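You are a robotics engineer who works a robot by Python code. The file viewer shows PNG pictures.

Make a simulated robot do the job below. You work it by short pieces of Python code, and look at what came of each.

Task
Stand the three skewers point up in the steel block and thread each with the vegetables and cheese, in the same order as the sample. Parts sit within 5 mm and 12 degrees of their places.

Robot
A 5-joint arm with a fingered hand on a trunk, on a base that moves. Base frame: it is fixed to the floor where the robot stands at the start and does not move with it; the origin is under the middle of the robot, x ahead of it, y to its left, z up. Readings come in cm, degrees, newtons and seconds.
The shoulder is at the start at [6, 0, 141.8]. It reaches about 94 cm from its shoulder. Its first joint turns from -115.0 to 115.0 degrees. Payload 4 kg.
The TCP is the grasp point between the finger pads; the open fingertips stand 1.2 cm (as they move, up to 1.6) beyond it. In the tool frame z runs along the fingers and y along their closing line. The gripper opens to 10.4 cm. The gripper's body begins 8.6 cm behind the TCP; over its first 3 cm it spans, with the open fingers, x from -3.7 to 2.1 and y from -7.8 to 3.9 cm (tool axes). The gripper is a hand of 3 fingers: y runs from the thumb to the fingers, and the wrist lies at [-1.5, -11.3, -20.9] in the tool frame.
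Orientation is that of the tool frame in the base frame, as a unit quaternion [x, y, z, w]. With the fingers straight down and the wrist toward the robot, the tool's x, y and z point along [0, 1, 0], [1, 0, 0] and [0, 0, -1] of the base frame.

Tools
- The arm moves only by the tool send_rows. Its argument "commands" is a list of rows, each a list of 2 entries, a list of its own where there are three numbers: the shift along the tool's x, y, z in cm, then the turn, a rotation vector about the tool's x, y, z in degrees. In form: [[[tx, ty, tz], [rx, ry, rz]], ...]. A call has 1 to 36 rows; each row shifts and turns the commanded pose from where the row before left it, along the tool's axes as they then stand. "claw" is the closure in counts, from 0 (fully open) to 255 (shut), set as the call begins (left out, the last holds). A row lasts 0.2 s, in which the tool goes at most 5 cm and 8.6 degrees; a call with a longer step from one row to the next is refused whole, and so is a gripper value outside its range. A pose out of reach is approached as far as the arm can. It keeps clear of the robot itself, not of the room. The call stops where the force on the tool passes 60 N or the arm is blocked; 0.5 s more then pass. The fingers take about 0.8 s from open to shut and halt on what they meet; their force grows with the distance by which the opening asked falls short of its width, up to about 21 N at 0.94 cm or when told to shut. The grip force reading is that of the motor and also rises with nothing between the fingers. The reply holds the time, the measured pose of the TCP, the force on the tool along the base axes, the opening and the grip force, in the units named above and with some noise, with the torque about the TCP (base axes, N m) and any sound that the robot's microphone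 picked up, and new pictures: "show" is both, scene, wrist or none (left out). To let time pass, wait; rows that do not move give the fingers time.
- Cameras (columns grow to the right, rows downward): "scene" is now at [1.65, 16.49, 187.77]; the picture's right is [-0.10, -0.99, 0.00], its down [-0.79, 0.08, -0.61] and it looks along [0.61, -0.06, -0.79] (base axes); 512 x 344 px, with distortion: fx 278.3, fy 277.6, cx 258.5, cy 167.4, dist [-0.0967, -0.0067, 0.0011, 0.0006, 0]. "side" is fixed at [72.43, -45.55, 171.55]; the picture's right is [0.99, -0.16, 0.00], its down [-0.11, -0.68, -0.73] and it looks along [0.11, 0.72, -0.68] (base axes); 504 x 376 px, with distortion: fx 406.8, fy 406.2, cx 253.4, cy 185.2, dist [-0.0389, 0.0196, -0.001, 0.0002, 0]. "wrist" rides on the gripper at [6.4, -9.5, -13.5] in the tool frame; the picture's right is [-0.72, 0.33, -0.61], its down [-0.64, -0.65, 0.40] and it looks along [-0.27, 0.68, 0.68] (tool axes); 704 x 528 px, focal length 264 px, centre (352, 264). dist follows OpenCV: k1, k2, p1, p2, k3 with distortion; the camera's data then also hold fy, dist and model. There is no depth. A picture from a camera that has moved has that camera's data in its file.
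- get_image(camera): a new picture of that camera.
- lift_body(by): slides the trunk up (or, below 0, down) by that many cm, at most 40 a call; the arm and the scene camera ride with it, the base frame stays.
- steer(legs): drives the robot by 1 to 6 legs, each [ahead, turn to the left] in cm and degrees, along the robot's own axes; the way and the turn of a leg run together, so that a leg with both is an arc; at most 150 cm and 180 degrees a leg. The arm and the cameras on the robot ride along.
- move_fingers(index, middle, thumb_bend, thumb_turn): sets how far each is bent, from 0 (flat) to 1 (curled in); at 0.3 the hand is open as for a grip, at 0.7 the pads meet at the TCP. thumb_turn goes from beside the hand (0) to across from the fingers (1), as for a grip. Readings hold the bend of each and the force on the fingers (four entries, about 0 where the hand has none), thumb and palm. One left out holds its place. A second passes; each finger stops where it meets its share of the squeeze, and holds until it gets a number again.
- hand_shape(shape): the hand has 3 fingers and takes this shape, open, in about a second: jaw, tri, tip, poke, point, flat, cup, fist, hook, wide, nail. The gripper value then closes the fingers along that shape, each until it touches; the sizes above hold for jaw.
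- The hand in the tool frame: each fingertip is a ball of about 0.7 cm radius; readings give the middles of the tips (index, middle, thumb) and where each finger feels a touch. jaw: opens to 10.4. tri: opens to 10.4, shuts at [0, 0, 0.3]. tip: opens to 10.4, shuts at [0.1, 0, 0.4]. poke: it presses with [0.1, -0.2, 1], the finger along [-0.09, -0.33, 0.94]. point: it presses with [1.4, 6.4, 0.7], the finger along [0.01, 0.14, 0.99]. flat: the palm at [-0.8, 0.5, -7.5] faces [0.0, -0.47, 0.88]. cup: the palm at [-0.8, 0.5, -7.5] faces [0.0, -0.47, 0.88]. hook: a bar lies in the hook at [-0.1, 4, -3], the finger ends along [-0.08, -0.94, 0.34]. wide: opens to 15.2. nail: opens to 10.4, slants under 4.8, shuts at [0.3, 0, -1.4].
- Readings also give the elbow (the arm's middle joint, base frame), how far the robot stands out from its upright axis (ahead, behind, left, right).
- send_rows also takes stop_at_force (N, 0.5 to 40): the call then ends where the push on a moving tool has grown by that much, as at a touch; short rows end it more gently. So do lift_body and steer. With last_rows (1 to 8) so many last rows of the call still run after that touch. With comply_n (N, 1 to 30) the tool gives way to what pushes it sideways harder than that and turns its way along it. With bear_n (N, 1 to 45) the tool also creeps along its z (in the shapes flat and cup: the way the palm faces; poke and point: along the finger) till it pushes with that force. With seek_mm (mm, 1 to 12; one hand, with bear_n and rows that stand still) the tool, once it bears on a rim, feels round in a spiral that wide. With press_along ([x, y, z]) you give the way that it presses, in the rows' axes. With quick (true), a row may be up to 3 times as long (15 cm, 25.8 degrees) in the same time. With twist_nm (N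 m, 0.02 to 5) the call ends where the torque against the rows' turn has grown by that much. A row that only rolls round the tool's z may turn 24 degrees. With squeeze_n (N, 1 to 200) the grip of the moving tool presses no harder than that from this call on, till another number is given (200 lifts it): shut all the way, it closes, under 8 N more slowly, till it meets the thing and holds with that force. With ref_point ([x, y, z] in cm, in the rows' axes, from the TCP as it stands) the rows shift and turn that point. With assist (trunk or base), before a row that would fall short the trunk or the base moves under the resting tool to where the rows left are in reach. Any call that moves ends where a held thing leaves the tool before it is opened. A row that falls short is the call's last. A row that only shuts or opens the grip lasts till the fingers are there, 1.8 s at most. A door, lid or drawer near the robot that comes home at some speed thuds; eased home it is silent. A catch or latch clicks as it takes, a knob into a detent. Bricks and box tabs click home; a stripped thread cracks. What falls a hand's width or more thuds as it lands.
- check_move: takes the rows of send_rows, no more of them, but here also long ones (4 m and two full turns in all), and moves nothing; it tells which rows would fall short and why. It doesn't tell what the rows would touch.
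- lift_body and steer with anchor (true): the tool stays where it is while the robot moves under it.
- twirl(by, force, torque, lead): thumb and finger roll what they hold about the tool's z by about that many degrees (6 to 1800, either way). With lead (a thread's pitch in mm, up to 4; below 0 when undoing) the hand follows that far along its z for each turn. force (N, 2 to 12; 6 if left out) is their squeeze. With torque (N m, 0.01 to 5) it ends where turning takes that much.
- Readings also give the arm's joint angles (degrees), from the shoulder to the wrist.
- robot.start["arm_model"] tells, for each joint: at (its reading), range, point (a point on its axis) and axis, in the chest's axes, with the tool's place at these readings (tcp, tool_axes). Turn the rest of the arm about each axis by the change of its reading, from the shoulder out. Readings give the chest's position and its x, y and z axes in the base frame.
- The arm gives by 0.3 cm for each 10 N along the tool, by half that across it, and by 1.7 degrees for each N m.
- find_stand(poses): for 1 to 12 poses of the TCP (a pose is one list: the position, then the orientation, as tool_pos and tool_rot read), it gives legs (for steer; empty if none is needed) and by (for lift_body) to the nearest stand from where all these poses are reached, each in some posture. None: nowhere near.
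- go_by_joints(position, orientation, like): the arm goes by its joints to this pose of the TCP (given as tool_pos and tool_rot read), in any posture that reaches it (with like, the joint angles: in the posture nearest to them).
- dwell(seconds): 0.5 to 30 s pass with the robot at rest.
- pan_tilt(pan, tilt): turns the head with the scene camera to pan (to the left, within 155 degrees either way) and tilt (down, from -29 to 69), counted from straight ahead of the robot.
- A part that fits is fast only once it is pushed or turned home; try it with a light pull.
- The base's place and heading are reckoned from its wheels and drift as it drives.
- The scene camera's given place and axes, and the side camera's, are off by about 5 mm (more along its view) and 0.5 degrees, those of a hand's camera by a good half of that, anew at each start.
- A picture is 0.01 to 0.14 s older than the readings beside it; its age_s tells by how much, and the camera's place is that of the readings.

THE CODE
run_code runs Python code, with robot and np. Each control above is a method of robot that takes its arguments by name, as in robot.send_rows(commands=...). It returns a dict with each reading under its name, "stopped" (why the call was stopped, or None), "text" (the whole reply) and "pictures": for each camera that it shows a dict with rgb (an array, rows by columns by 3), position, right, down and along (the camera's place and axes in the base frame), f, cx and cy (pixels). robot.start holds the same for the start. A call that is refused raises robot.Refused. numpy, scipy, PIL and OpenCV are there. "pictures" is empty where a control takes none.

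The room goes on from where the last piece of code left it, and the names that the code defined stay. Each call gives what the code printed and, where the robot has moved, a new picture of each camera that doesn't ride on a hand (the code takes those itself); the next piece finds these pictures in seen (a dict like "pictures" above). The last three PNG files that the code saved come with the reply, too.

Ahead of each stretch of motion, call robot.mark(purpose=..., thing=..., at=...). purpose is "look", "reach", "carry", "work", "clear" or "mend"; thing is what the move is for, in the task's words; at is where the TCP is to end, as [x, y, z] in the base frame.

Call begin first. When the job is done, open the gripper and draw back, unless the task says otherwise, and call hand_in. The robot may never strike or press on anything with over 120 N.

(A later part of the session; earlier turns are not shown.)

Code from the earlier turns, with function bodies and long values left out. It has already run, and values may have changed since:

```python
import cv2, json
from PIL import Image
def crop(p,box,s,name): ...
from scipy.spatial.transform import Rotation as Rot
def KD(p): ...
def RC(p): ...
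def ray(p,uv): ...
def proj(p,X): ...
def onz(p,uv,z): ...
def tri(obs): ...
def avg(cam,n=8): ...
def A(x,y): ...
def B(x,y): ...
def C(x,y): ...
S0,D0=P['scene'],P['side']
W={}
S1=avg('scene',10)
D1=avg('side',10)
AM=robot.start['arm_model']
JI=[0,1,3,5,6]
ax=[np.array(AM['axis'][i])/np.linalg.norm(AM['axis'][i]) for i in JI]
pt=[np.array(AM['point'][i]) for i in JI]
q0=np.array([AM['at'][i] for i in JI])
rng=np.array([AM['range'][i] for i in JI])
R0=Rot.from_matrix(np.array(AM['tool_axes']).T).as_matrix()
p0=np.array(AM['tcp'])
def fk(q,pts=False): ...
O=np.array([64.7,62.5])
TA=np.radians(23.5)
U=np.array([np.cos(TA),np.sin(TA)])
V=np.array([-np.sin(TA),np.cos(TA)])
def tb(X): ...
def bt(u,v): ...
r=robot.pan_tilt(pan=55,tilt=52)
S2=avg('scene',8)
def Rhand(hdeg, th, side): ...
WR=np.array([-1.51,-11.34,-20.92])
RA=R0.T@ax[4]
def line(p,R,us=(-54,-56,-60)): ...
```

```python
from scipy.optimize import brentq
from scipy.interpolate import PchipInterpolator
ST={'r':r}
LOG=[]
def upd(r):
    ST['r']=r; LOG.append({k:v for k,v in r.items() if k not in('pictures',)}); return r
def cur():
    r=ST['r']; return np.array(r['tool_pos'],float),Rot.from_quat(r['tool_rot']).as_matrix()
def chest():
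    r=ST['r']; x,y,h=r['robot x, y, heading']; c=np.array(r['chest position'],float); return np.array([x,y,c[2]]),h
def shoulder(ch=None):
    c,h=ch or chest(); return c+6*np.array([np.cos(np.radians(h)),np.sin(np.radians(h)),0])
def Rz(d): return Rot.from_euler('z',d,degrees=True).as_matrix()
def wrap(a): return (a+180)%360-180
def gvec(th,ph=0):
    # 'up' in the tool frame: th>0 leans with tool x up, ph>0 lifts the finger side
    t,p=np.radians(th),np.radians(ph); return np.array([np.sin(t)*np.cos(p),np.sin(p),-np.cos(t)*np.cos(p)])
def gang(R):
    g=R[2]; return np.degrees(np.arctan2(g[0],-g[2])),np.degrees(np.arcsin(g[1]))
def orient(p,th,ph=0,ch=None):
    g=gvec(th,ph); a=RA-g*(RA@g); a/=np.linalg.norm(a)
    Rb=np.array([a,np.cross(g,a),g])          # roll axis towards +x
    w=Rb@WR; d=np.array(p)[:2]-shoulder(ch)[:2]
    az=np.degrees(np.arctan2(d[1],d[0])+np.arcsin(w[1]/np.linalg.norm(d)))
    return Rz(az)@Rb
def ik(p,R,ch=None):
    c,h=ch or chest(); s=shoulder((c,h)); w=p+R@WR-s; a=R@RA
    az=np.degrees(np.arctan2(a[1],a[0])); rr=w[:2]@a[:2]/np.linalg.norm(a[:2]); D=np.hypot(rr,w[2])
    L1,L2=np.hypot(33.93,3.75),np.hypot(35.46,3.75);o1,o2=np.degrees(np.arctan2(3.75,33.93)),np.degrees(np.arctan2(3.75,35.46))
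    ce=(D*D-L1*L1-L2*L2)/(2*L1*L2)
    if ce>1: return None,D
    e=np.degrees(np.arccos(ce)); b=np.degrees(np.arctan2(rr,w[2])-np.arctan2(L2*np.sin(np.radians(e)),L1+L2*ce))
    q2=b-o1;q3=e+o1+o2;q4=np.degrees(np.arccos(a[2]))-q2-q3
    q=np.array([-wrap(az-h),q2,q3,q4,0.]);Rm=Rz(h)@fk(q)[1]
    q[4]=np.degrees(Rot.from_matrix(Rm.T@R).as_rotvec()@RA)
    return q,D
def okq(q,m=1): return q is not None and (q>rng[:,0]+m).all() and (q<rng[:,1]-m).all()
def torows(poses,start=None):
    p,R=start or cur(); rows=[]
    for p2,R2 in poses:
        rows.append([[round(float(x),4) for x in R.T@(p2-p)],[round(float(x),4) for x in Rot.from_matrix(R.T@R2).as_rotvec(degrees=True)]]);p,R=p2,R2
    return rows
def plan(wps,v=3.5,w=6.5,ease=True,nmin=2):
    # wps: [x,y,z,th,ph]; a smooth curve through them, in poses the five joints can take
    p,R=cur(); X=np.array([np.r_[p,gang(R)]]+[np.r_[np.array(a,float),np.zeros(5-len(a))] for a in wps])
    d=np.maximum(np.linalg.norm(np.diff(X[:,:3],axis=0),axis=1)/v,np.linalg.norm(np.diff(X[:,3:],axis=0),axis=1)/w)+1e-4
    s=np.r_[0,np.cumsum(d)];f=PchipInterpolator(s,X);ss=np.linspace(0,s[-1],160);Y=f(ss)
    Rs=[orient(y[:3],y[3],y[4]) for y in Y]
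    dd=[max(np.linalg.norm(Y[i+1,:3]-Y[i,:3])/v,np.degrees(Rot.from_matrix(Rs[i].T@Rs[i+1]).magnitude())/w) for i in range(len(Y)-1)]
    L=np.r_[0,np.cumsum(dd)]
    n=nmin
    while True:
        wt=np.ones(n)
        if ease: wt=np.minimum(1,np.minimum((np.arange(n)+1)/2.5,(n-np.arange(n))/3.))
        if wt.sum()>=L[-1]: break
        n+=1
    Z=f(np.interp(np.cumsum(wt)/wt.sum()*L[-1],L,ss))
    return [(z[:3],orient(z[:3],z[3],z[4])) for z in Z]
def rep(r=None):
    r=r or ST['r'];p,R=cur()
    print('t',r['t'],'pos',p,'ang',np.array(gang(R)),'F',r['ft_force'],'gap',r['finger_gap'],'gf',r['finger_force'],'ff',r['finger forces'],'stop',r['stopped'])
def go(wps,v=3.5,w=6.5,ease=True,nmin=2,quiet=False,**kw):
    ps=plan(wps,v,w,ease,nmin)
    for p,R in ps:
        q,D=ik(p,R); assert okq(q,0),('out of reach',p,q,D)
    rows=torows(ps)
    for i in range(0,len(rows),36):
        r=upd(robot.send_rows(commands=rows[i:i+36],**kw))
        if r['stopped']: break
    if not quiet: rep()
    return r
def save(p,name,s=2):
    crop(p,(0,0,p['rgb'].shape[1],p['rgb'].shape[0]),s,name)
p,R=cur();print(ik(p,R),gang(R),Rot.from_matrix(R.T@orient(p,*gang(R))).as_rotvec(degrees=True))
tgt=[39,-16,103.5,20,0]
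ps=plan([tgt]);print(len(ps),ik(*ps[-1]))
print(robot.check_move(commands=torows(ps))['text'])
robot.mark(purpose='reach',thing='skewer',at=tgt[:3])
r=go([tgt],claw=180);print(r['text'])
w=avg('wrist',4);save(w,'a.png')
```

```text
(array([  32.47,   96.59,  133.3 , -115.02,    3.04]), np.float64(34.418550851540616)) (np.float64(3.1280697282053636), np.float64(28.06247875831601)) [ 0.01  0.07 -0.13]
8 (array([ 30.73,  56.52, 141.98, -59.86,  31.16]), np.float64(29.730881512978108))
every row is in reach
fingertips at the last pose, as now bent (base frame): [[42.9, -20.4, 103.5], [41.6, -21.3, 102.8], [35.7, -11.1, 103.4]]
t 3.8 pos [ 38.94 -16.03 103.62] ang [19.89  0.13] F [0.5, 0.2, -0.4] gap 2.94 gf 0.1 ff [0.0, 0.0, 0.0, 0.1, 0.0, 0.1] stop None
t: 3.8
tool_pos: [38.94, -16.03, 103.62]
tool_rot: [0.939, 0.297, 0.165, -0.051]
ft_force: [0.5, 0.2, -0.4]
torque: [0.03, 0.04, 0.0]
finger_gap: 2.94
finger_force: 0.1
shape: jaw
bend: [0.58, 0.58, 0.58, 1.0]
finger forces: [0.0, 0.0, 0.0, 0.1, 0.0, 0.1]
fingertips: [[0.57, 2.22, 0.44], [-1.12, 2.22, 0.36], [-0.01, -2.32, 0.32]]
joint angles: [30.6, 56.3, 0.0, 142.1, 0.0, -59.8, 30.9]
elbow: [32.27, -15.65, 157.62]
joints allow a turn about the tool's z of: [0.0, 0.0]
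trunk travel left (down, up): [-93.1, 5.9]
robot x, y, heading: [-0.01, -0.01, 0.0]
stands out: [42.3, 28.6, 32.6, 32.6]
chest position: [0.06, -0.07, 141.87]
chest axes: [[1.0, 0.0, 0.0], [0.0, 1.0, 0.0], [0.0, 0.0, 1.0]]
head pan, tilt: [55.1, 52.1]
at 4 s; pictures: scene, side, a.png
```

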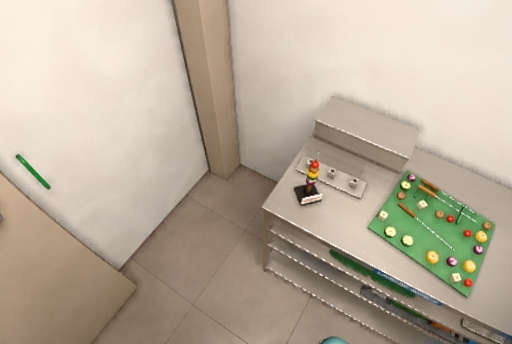

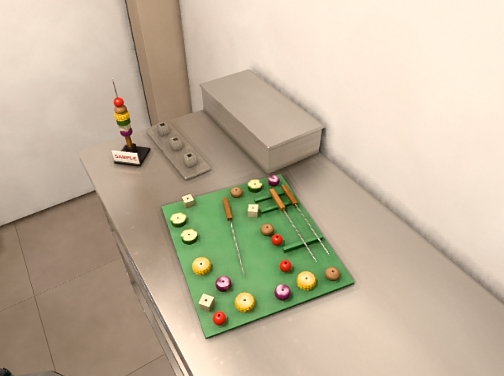

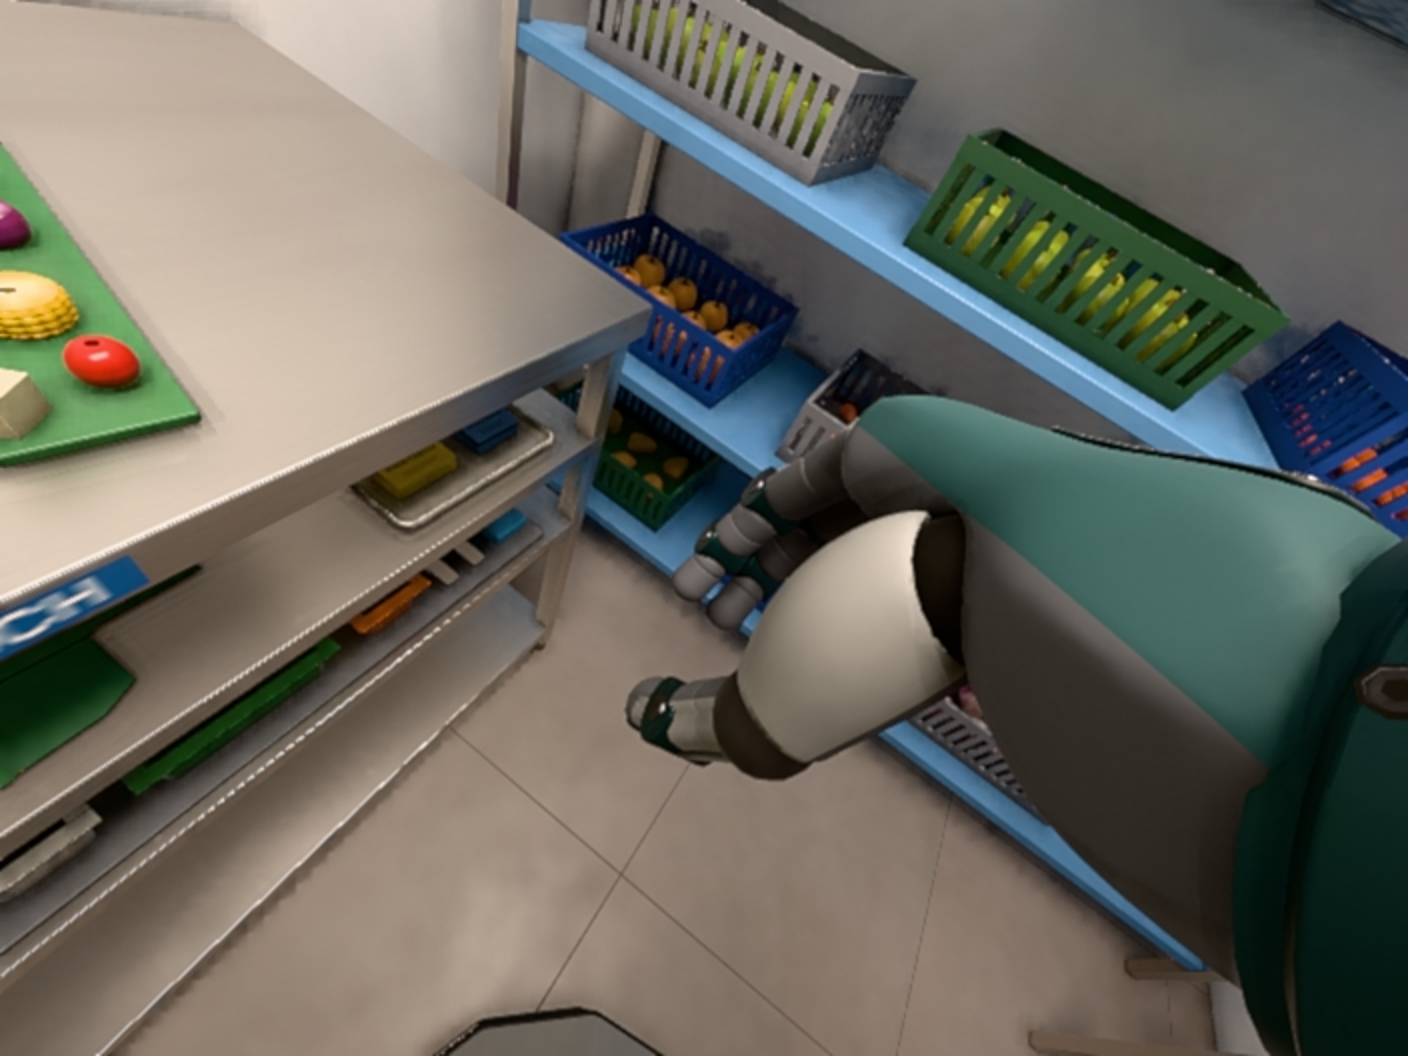

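```python
def h2(x,y,s=2,o=(0,0)): return ((x+.5)/s-.5+o[0],(y+.5)/s-.5+o[1])
print(w['position'])
for z in (15,25,35):
    print(z,[onz(w,h2(*uv),z)[:2] for uv in ((435,1055),(480,1020),(582,1010),(660,1055))])
D2=avg('side',6);crop(D2,(0,336,100,376),10,'b.png')
crop(w,(150,470,400,528),5,'c.png')
for z in (15,25,35): print(z,[onz(D2,uv,z)[:2] for uv in ((0,371),(25,371),(55,375))])
W0=w
```

```text
[ 34.7   -7.23 118.37]
15 [array([27.66, -1.1 ]), array([27.64, -6.87]), array([ 20.41, -18.69]), array([  9.47, -25.69])]
25 [array([28.34, -1.69]), array([28.32, -6.91]), array([ 21.79, -17.58]), array([ 11.91, -23.91])]
35 [array([29.02, -2.29]), array([29.  , -6.94]), array([ 23.17, -16.47]), array([ 14.35, -22.12])]
15 [array([-13.45,  31.7 ]), array([-3.92, 30.28]), array([ 7.79, 27.02])]
25 [array([-7.96, 26.77]), array([ 0.96, 25.44]), array([11.92, 22.39])]
35 [array([-2.48, 21.83]), array([ 5.84, 20.6 ]), array([16.05, 17.75])]
at 4 s; pictures: b.png, c.png
```

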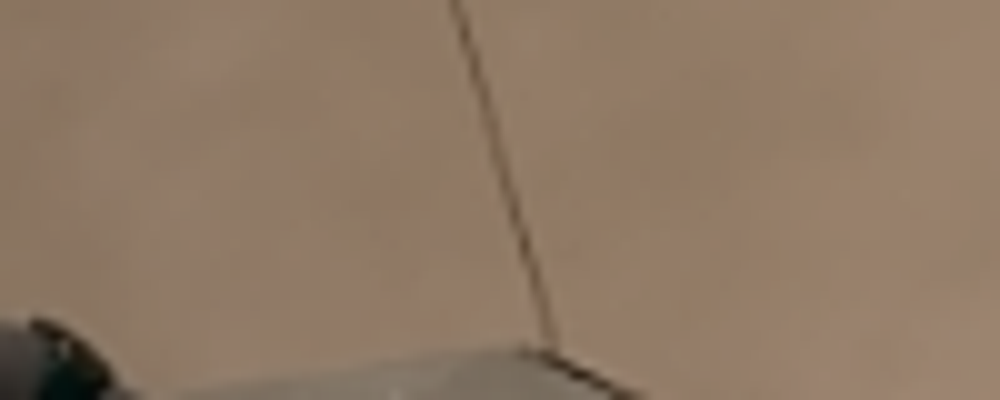

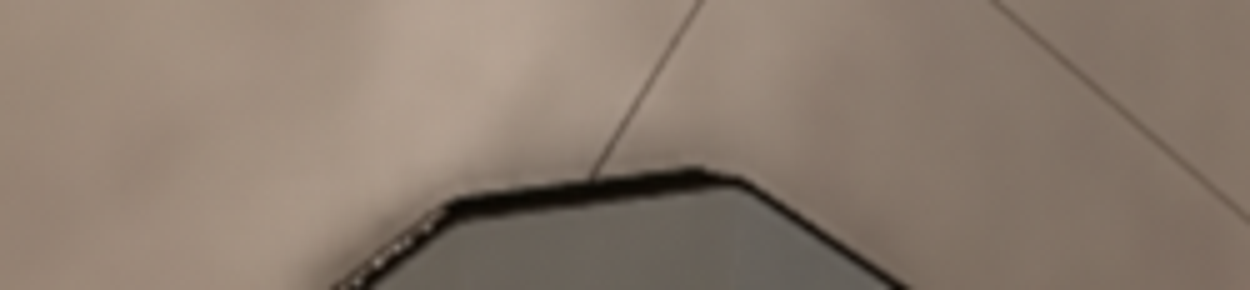

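```python
def pose_tb():
    c,h=chest(); return tb(c),h-23.5
robot.mark(purpose='reach',thing='skewer',at=[58,12,103.5])
r=upd(robot.steer(legs=[[0,-14],[24.3,0],[0,67.5]]));rep();print(r['robot x, y, heading'],pose_tb(),r['stands out'])
r=upd(robot.pan_tilt(pan=-17,tilt=55))
S3=avg('scene',8);D3=avg('side',8);W1=avg('wrist',4)
save(S3,'a.png',3);save(W1,'b.png');save(D3,'c.png',3)
```

```text
t 9.2 pos [ 59.62  16.1  103.6 ] ang [19.87  0.11] F [-0.3, -0.5, 0.7] gap 2.94 gf 0.0 ff [0.0, 0.0, 0.0, 0.1, 0.0, 0.1] stop None
[23.44, -5.74, 53.7] (array([-65.05, -46.13]), 30.200000000000003) [42.3, 28.6, 32.6, 32.6]
at 11 s; pictures: scene, side, a.png, b.png, c.png
```

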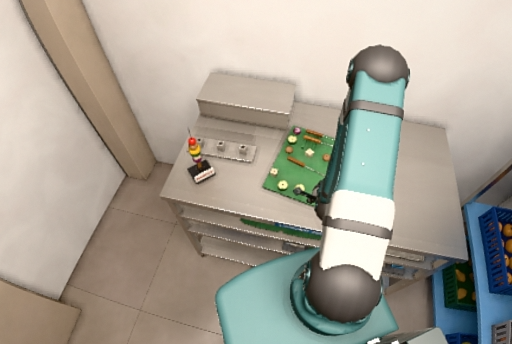

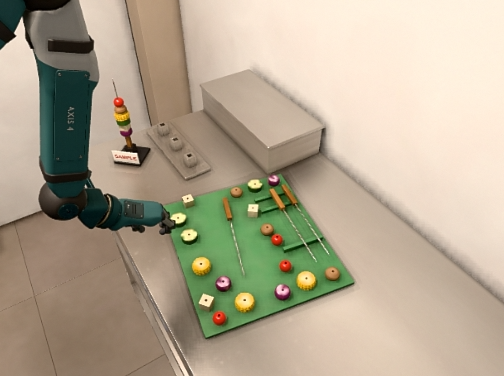

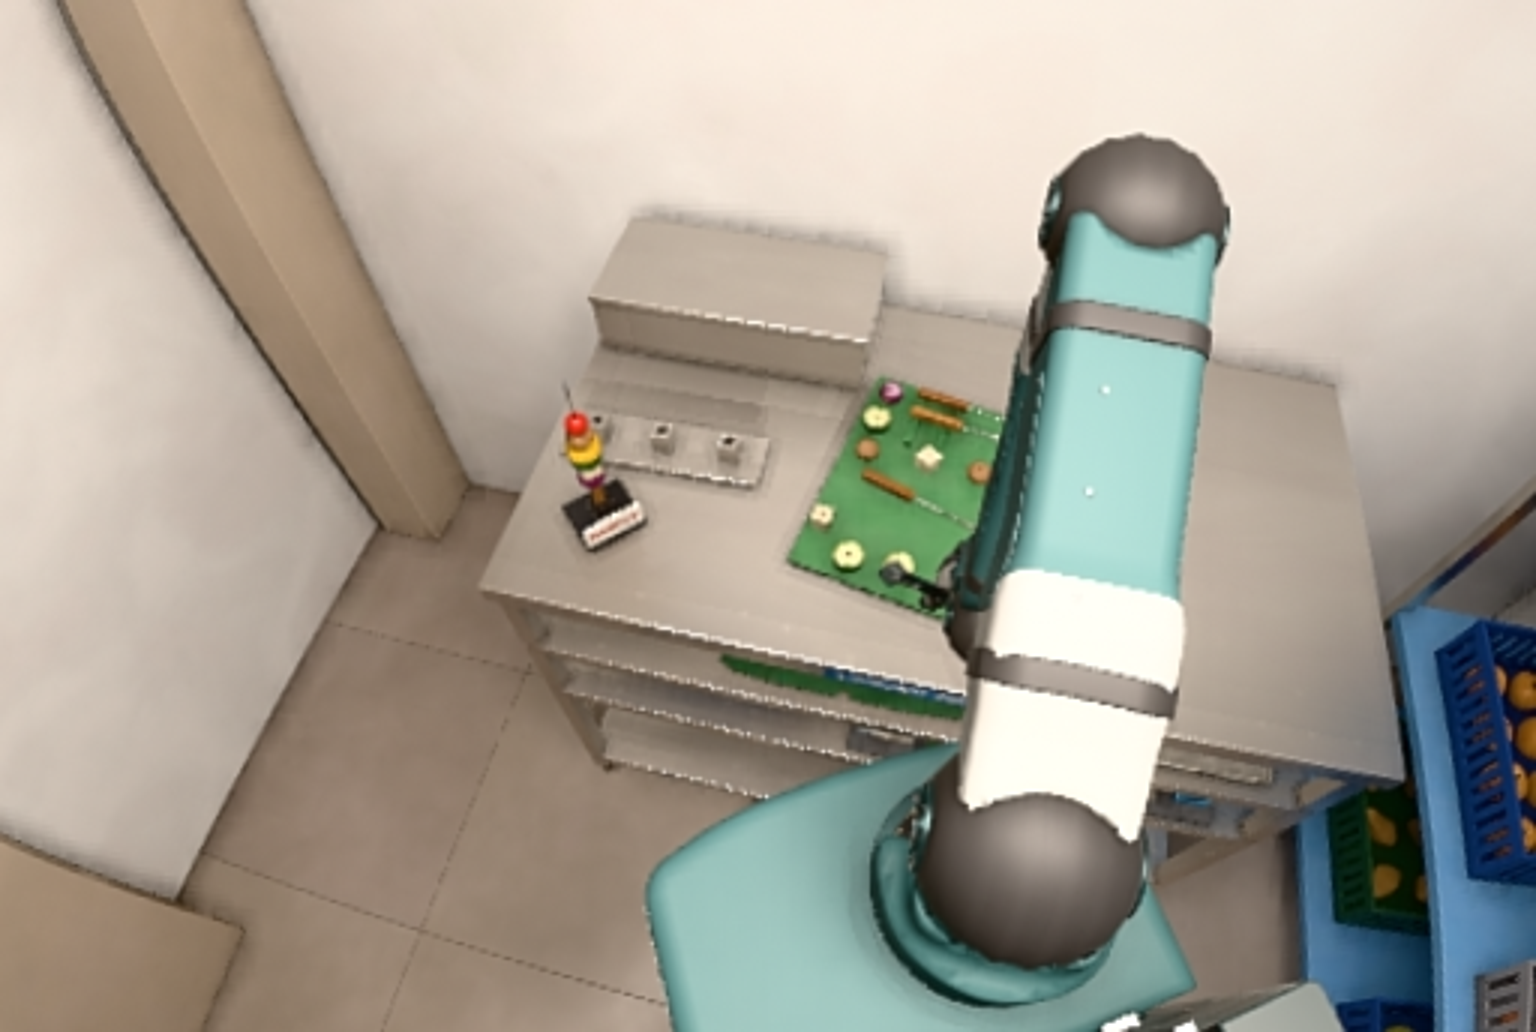

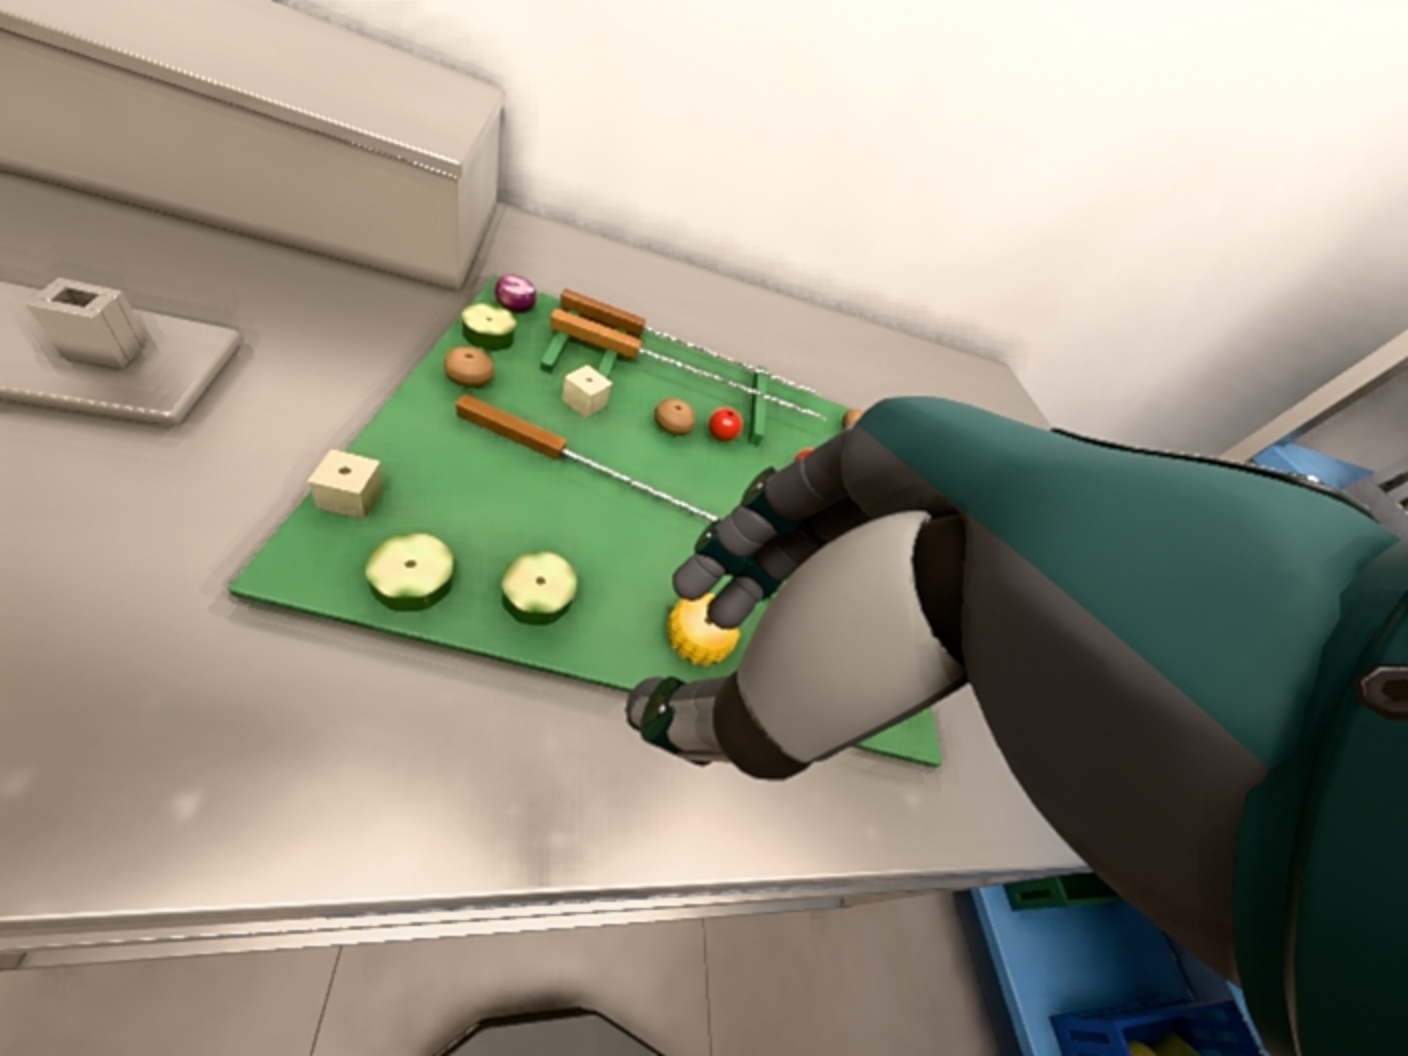

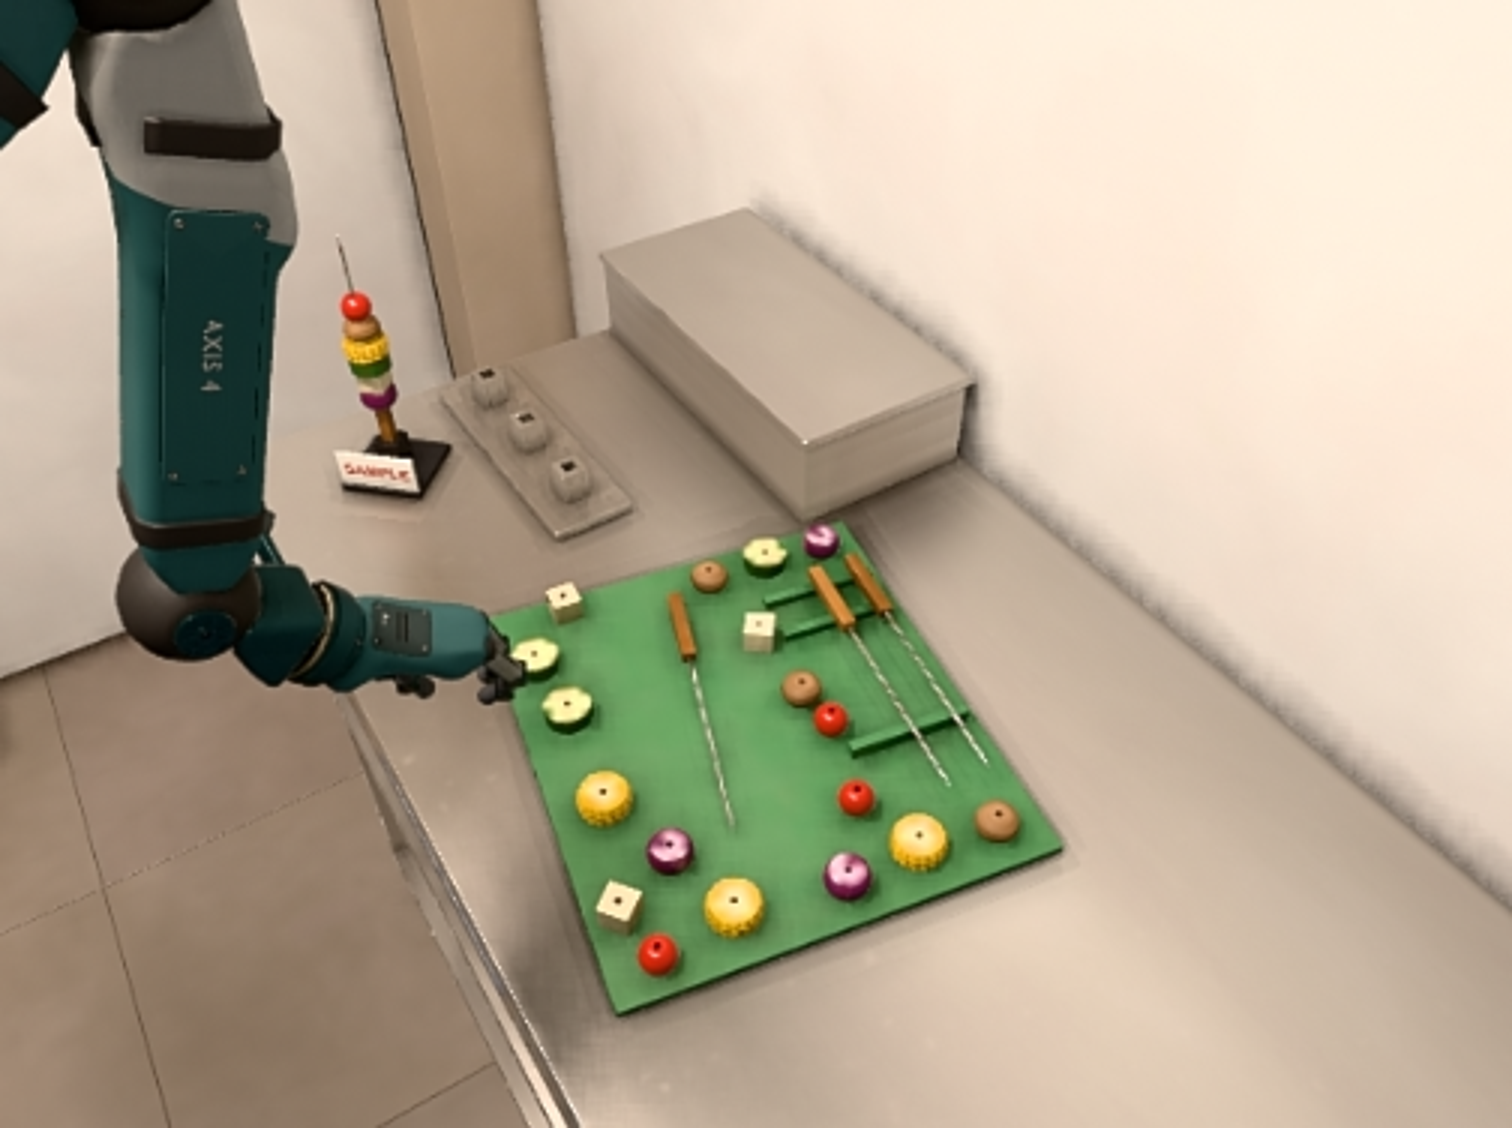

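```python
def avg(cam,n=6):
    ps=[robot.get_image(camera=cam)['pictures'][cam] for i in range(n)]
    q=dict(ps[-1]); m=np.mean([p['rgb'].astype(np.float32) for p in ps],0)
    for k in ('position','right','down','along'): q[k]=np.mean([p[k] for p in ps],0)
    q['sd']=np.std([p['position'] for p in ps],0)
    q['rgb']=np.clip(m+.5,0,255).astype(np.uint8); q['f32']=m; q['tool']=cur(); q['base']=chest(); q['cam']=cam; return q
W1=avg('wrist',8);print(W1['sd'])
p,R=cur();print(R.T@(W1['position']-p),RC(W1)@R)
def grid(p,box,s,name,step=10,pts=None):
    im=cv2.resize(p['rgb'][box[1]:box[3],box[0]:box[2]],None,fx=s,fy=s,interpolation=cv2.INTER_CUBIC).copy()
    for x in range(-(-box[0]//step)*step,box[2],step):
        X=int((x-box[0]+.5)*s); cv2.line(im,(X,0),(X,8),(0,0,255),1); cv2.putText(im,str(x),(X-12,20),0,.4,(0,0,255),1)
    for y in range(-(-box[1]//step)*step,box[3],step):
        Y=int((y-box[1]+.5)*s); cv2.line(im,(0,Y),(8,Y),(0,0,255),1); cv2.putText(im,str(y),(10,Y+4),0,.4,(0,0,255),1)
    if pts is not None:
        for u in np.atleast_2d(pts):
            c=(int((u[0]-box[0]+.5)*s),int((u[1]-box[1]+.5)*s)); cv2.drawMarker(im,c,(0,255,255),cv2.MARKER_CROSS,9,1)
    if name: Image.fromarray(im).save(name)
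    return im
grid(W1,(210,130,340,240),10,'a.png');grid(W1,(0,120,130,220),10,'b.png')
```

```text
[0. 0. 0.]
[  6.47  -9.48 -13.36] [[-0.72  0.33 -0.61]
 [-0.64 -0.65  0.4 ]
 [-0.27  0.68  0.68]]
at 11 s; pictures: a.png, b.png
```

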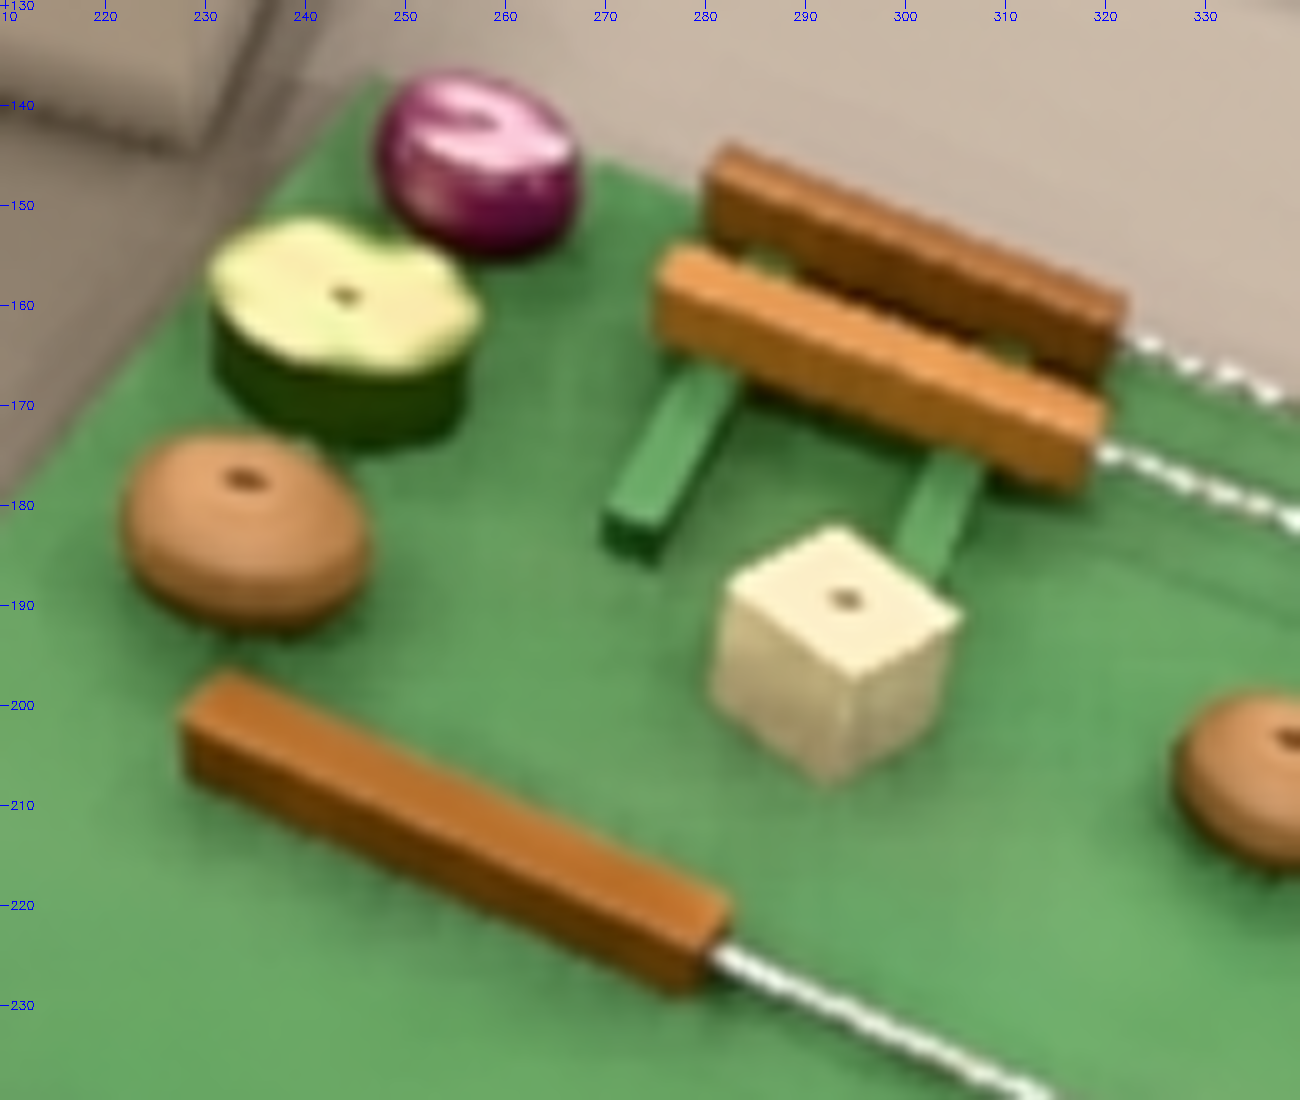

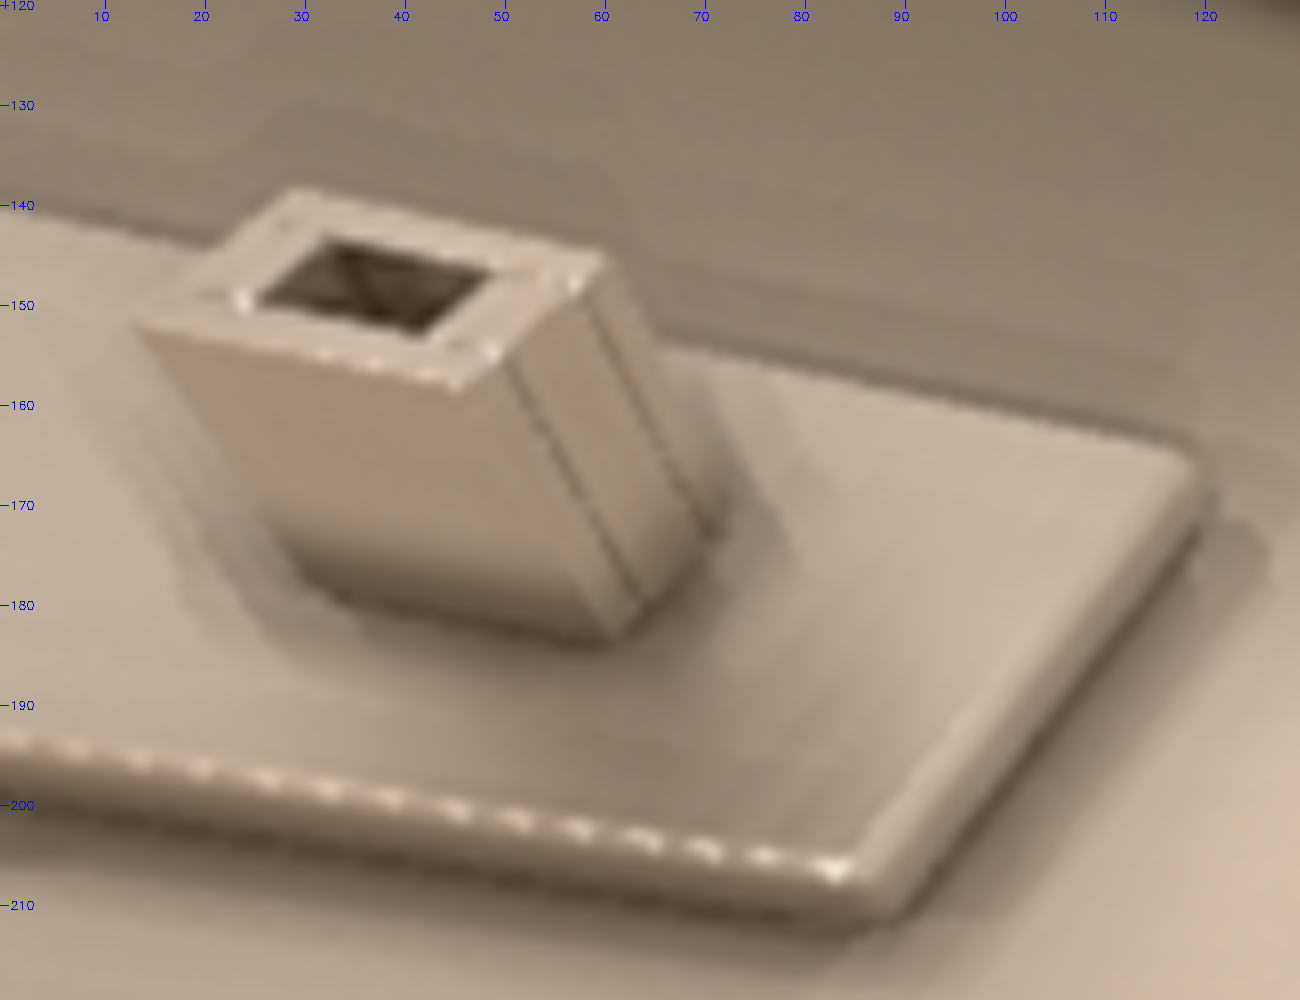

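```python
G1=lambda x,y:h2(x,y,10,(210,130)); G2=lambda x,y:h2(x,y,10,(0,120))
for n,a,b in (('ch2',G1(847,599),A(564,290)),('mu1',G1(244,479),A(481,200)),('zu3',G1(345,295),A(575,171)),('ch1',h2(345,470),A(238,243)),('zu1',h2(410,564),A(190,341)),('zu2',h2(541,580),A(245,423)),('so1',G2(374,289),B(765,668))):
    print(n,tri([(W1,a),(D0,b)]),W[n])
def dims(p,uvs,z):
    X=np.array([onz(p,u,z) for u in uvs]);print(X[:,:2].tolist().__repr__()[:0],X[:,:2].round(2).tolist(),[round(float(np.linalg.norm(X[i]-X[(i+1)%len(X)])),2) for i in range(len(X))]);return X
def zbelow(p,X,uv):
    o,d=ray(p,uv);t=((X[:2]-o[:2])@d[:2])/(d[:2]@d[:2]);return o[2]+t*d[2]
X=dims(W1,[G1(180,712),G1(228,668),G1(733,900),G1(697,945)],91.6);print(zbelow(W1,X[3],G1(688,997)),zbelow(W1,X[0],G1(187,772)))
X=dims(W1,[G1(655,280),G1(680,242),G1(1110,402),G1(1092,442)],93);print(zbelow(W1,X[3],G1(1080,495)))
X=dims(W1,[G2(252,303),G2(330,238),G2(497,272),G2(422,340)],94.3)
X=dims(W1,[G2(130,325),G2(298,187),G2(608,257),G2(460,392)],94.3);print(zbelow(W1,X[3],G2(612,648)))
X=dims(W1,[G1(726,584),G1(838,524),G1(965,614),G1(857,678)],92.9);print(zbelow(W1,X[3],G1(832,785)))
```

```text
ch2 (array([84.19, 30.01, 91.48]), [0.01, 0.01]) [84.62 29.49 93.23]
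mu1 (array([80.69, 38.3 , 90.99]), [0.01, 0.01]) [81.13 37.77 92.53]
zu3 (array([86.47, 40.34, 90.53]), [0.0, 0.0]) [86.89 39.73 92.32]
ch1 (array([66.81, 36.75, 91.22]), [0.01, 0.01]) [67.47 36.12 92.89]
zu1 (array([63.87, 30.5 , 90.33]), [0.02, 0.02]) [64.55 29.85 92.04]
zu2 (array([66.54, 24.01, 90.57]), [0.07, 0.07]) [67.2  23.55 92.21]
so1 (array([68.16, 54.28, 92.58]), [0.02, 0.02]) [68.92 53.39 94.53]
 [[75.21, 35.56], [76.37, 35.63], [76.81, 28.06], [75.71, 28.02]] [1.17, 7.58, 1.1, 7.56]
90.56439005599184 90.52704969555735
 [[87.38, 35.42], [88.69, 35.69], [90.4, 28.41], [89.05, 28.16]] [1.34, 7.48, 1.37, 7.45]
91.94300643129813
 [[66.13, 52.22], [67.3, 52.78], [67.88, 51.56], [66.66, 50.98]] [1.29, 1.35, 1.35, 1.35]
 [[65.24, 52.44], [67.7, 53.64], [68.74, 51.26], [66.29, 50.12]] [2.73, 2.59, 2.69, 2.55]
91.04598521221911
 [[81.38, 30.86], [83.94, 30.31], [83.39, 27.84], [80.83, 28.4]] [2.62, 2.53, 2.62, 2.52]
90.7883383833041
at 11 s; pictures: none, as the robot has not moved
```

```python
X=dims(W1,[G1(180,712),G1(228,668),G1(733,900),G1(697,945)],90.15);print(zbelow(W1,X[3],G1(688,997)))
hb=(X[2]+X[3])/2;ha=(X[0]+X[1])/2;d=(ha-hb)/np.linalg.norm(ha-hb);hd=np.degrees(np.arctan2(d[1],d[0]));print(ha,hb,hd)
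print(dims(W1,[G2(252,303),G2(330,238),G2(497,272),G2(422,340)],92.58))
print('board corner',tri([(W1,h2(230,590)),(D0,A(110,285))]),tri([(W1,h2(941,760)),(D0,A(332,935))]))
g=hb+d*1.7
for th in (4,6,8): print(th,line(g,Rhand(hd,th,1),(-65,)))
for uv in ((0,918),(500,893),(1080,868)): print(tb(onz(W1,h2(*uv),88.3)))
```

```text
[[76.57, 36.52], [77.8, 36.6], [78.26, 28.62], [77.1, 28.57]] [1.23, 7.99, 1.16, 7.97]
89.05821218772353
[77.18 36.56 90.15] [77.68 28.6  90.15] 93.55599710883929
 [[67.27, 54.68], [68.52, 55.28], [69.15, 53.98], [67.84, 53.35]] [1.39, 1.44, 1.45, 1.45]
[[67.27 54.68 92.58]
 [68.52 55.28 92.58]
 [69.15 53.98 92.58]
 [67.84 53.35 92.58]]
board corner (array([59.23, 37.44, 88.23]), [0.07, 0.07]) (array([68.7 , -3.95, 89.25]), [0.2, 0.2])
4 (np.float64(-14.656653056515745), array([-12.71, -33.59]), np.float64(110.9137076560819), [(-65, np.float64(-19.9), np.float64(54.1))])
6 (np.float64(-12.047938407787123), array([-12.96, -34.27]), np.float64(110.79756007157013), [(-65, np.float64(-23.2), np.float64(53.2))])
8 (np.float64(-9.481099450533847), array([-13.2 , -34.94]), np.float64(110.65625661562396), [(-65, np.float64(-26.3), np.float64(52.5))])
[-28.75 -19.57]
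[-28.85 -36.22]
[-29.27 -71.82]
at 11 s; pictures: none, as the robot has not moved
```

```python
VIEWS={'W1':W1}
robot.mark(purpose='reach',thing='skewer',at=[77.5,30.3,97])
r=upd(robot.steer(legs=[[0,59.8],[16,0]]));print(r['robot x, y, heading'],pose_tb(),r['stopped'])
def th_for(p,hd,side=1,lo=-40,hi=60):
    f=lambda th:wrap(np.degrees(np.arctan2(*orient(p,th)[1::-1,1]))-(hd-90*side))
    return brentq(f,lo,hi)
th=th_for(g,hd);print(th)
p,R=cur()
tg=np.r_[g[:2],97]
mid=np.r_[bt(-30,-22),103]
ps=plan([np.r_[mid,13],np.r_[tg,th]],v=4.3,w=7.5);print(len(ps),ik(*ps[-1]),[round(float(np.linalg.norm(tb(a)-[-14,5.5])),0) for a,b in ps])
```

```text
[17.63, 8.85, 113.6] (array([-64.56, -30.43]), 90.1) None
6.748663285805948
19 (array([101.18,  73.39,  80.61, -11.52,  11.12]), np.float64(57.77755797737203)) [34.0, 33.0, 33.0, 32.0, 32.0, 32.0, 32.0, 32.0, 32.0, 32.0, 32.0, 32.0, 33.0, 34.0, 36.0, 37.0, 40.0, 41.0, 42.0]
at 15 s; pictures: scene, side
```

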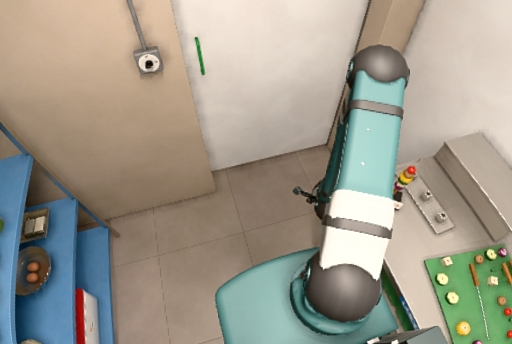

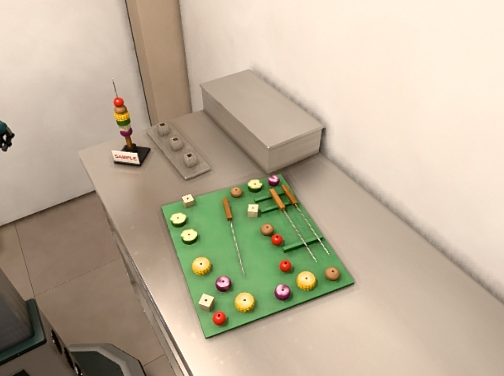

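```python
r=go([np.r_[bt(-32,-20),103,13],[g[0]-4,g[1]+0.5,100,th]],v=4.3,w=7.5,claw=190)
W2=avg('wrist',6);VIEWS['W2']=W2;save(W2,'a.png')
print(r['fingertips'])
```

```text
Traceback (most recent call last):
  File "code13", line 2, in <module>
    r=go([np.r_[bt(-32,-20),103,13],[g[0]-4,g[1]+0.5,100,th]],v=4.3,w=7.5,claw=190)
  File "code6", line 66, in go
    q,D=ik(p,R); assert okq(q,0),('out of reach',p,q,D)
                        ~~~^^^^^
AssertionError: ('out of reach', array([ 19.74,  46.99, 103.51]), array([ 36.81,  58.07, 147.06, -66.15,  29.65]), np.float64(26.90771940206661))
at 15 s; pictures: none, as the robot has not moved
```

```python
r=go([np.r_[bt(-33,-3),103,15],np.r_[bt(-15,-22),102,10],[g[0]-4,g[1]+0.5,100,th]],v=4.3,w=7.5,claw=190)
W2=avg('wrist',6);VIEWS['W2']=W2;save(W2,'a.png')
print(r['fingertips'])
```

```text
t 19.1 pos [73.62 30.87 99.79] ang [ 6.83 -0.36] F [0.0, 0.3, -0.4] gap 2.66 gf 0.1 ff [0.1, 0.0, 0.0, 0.0, 0.0, 0.0] stop None
[[0.55, 1.97, 0.48], [-1.1, 2.04, 0.41], [0.04, -2.14, 0.36]]
at 19 s; pictures: scene, side, a.png
```

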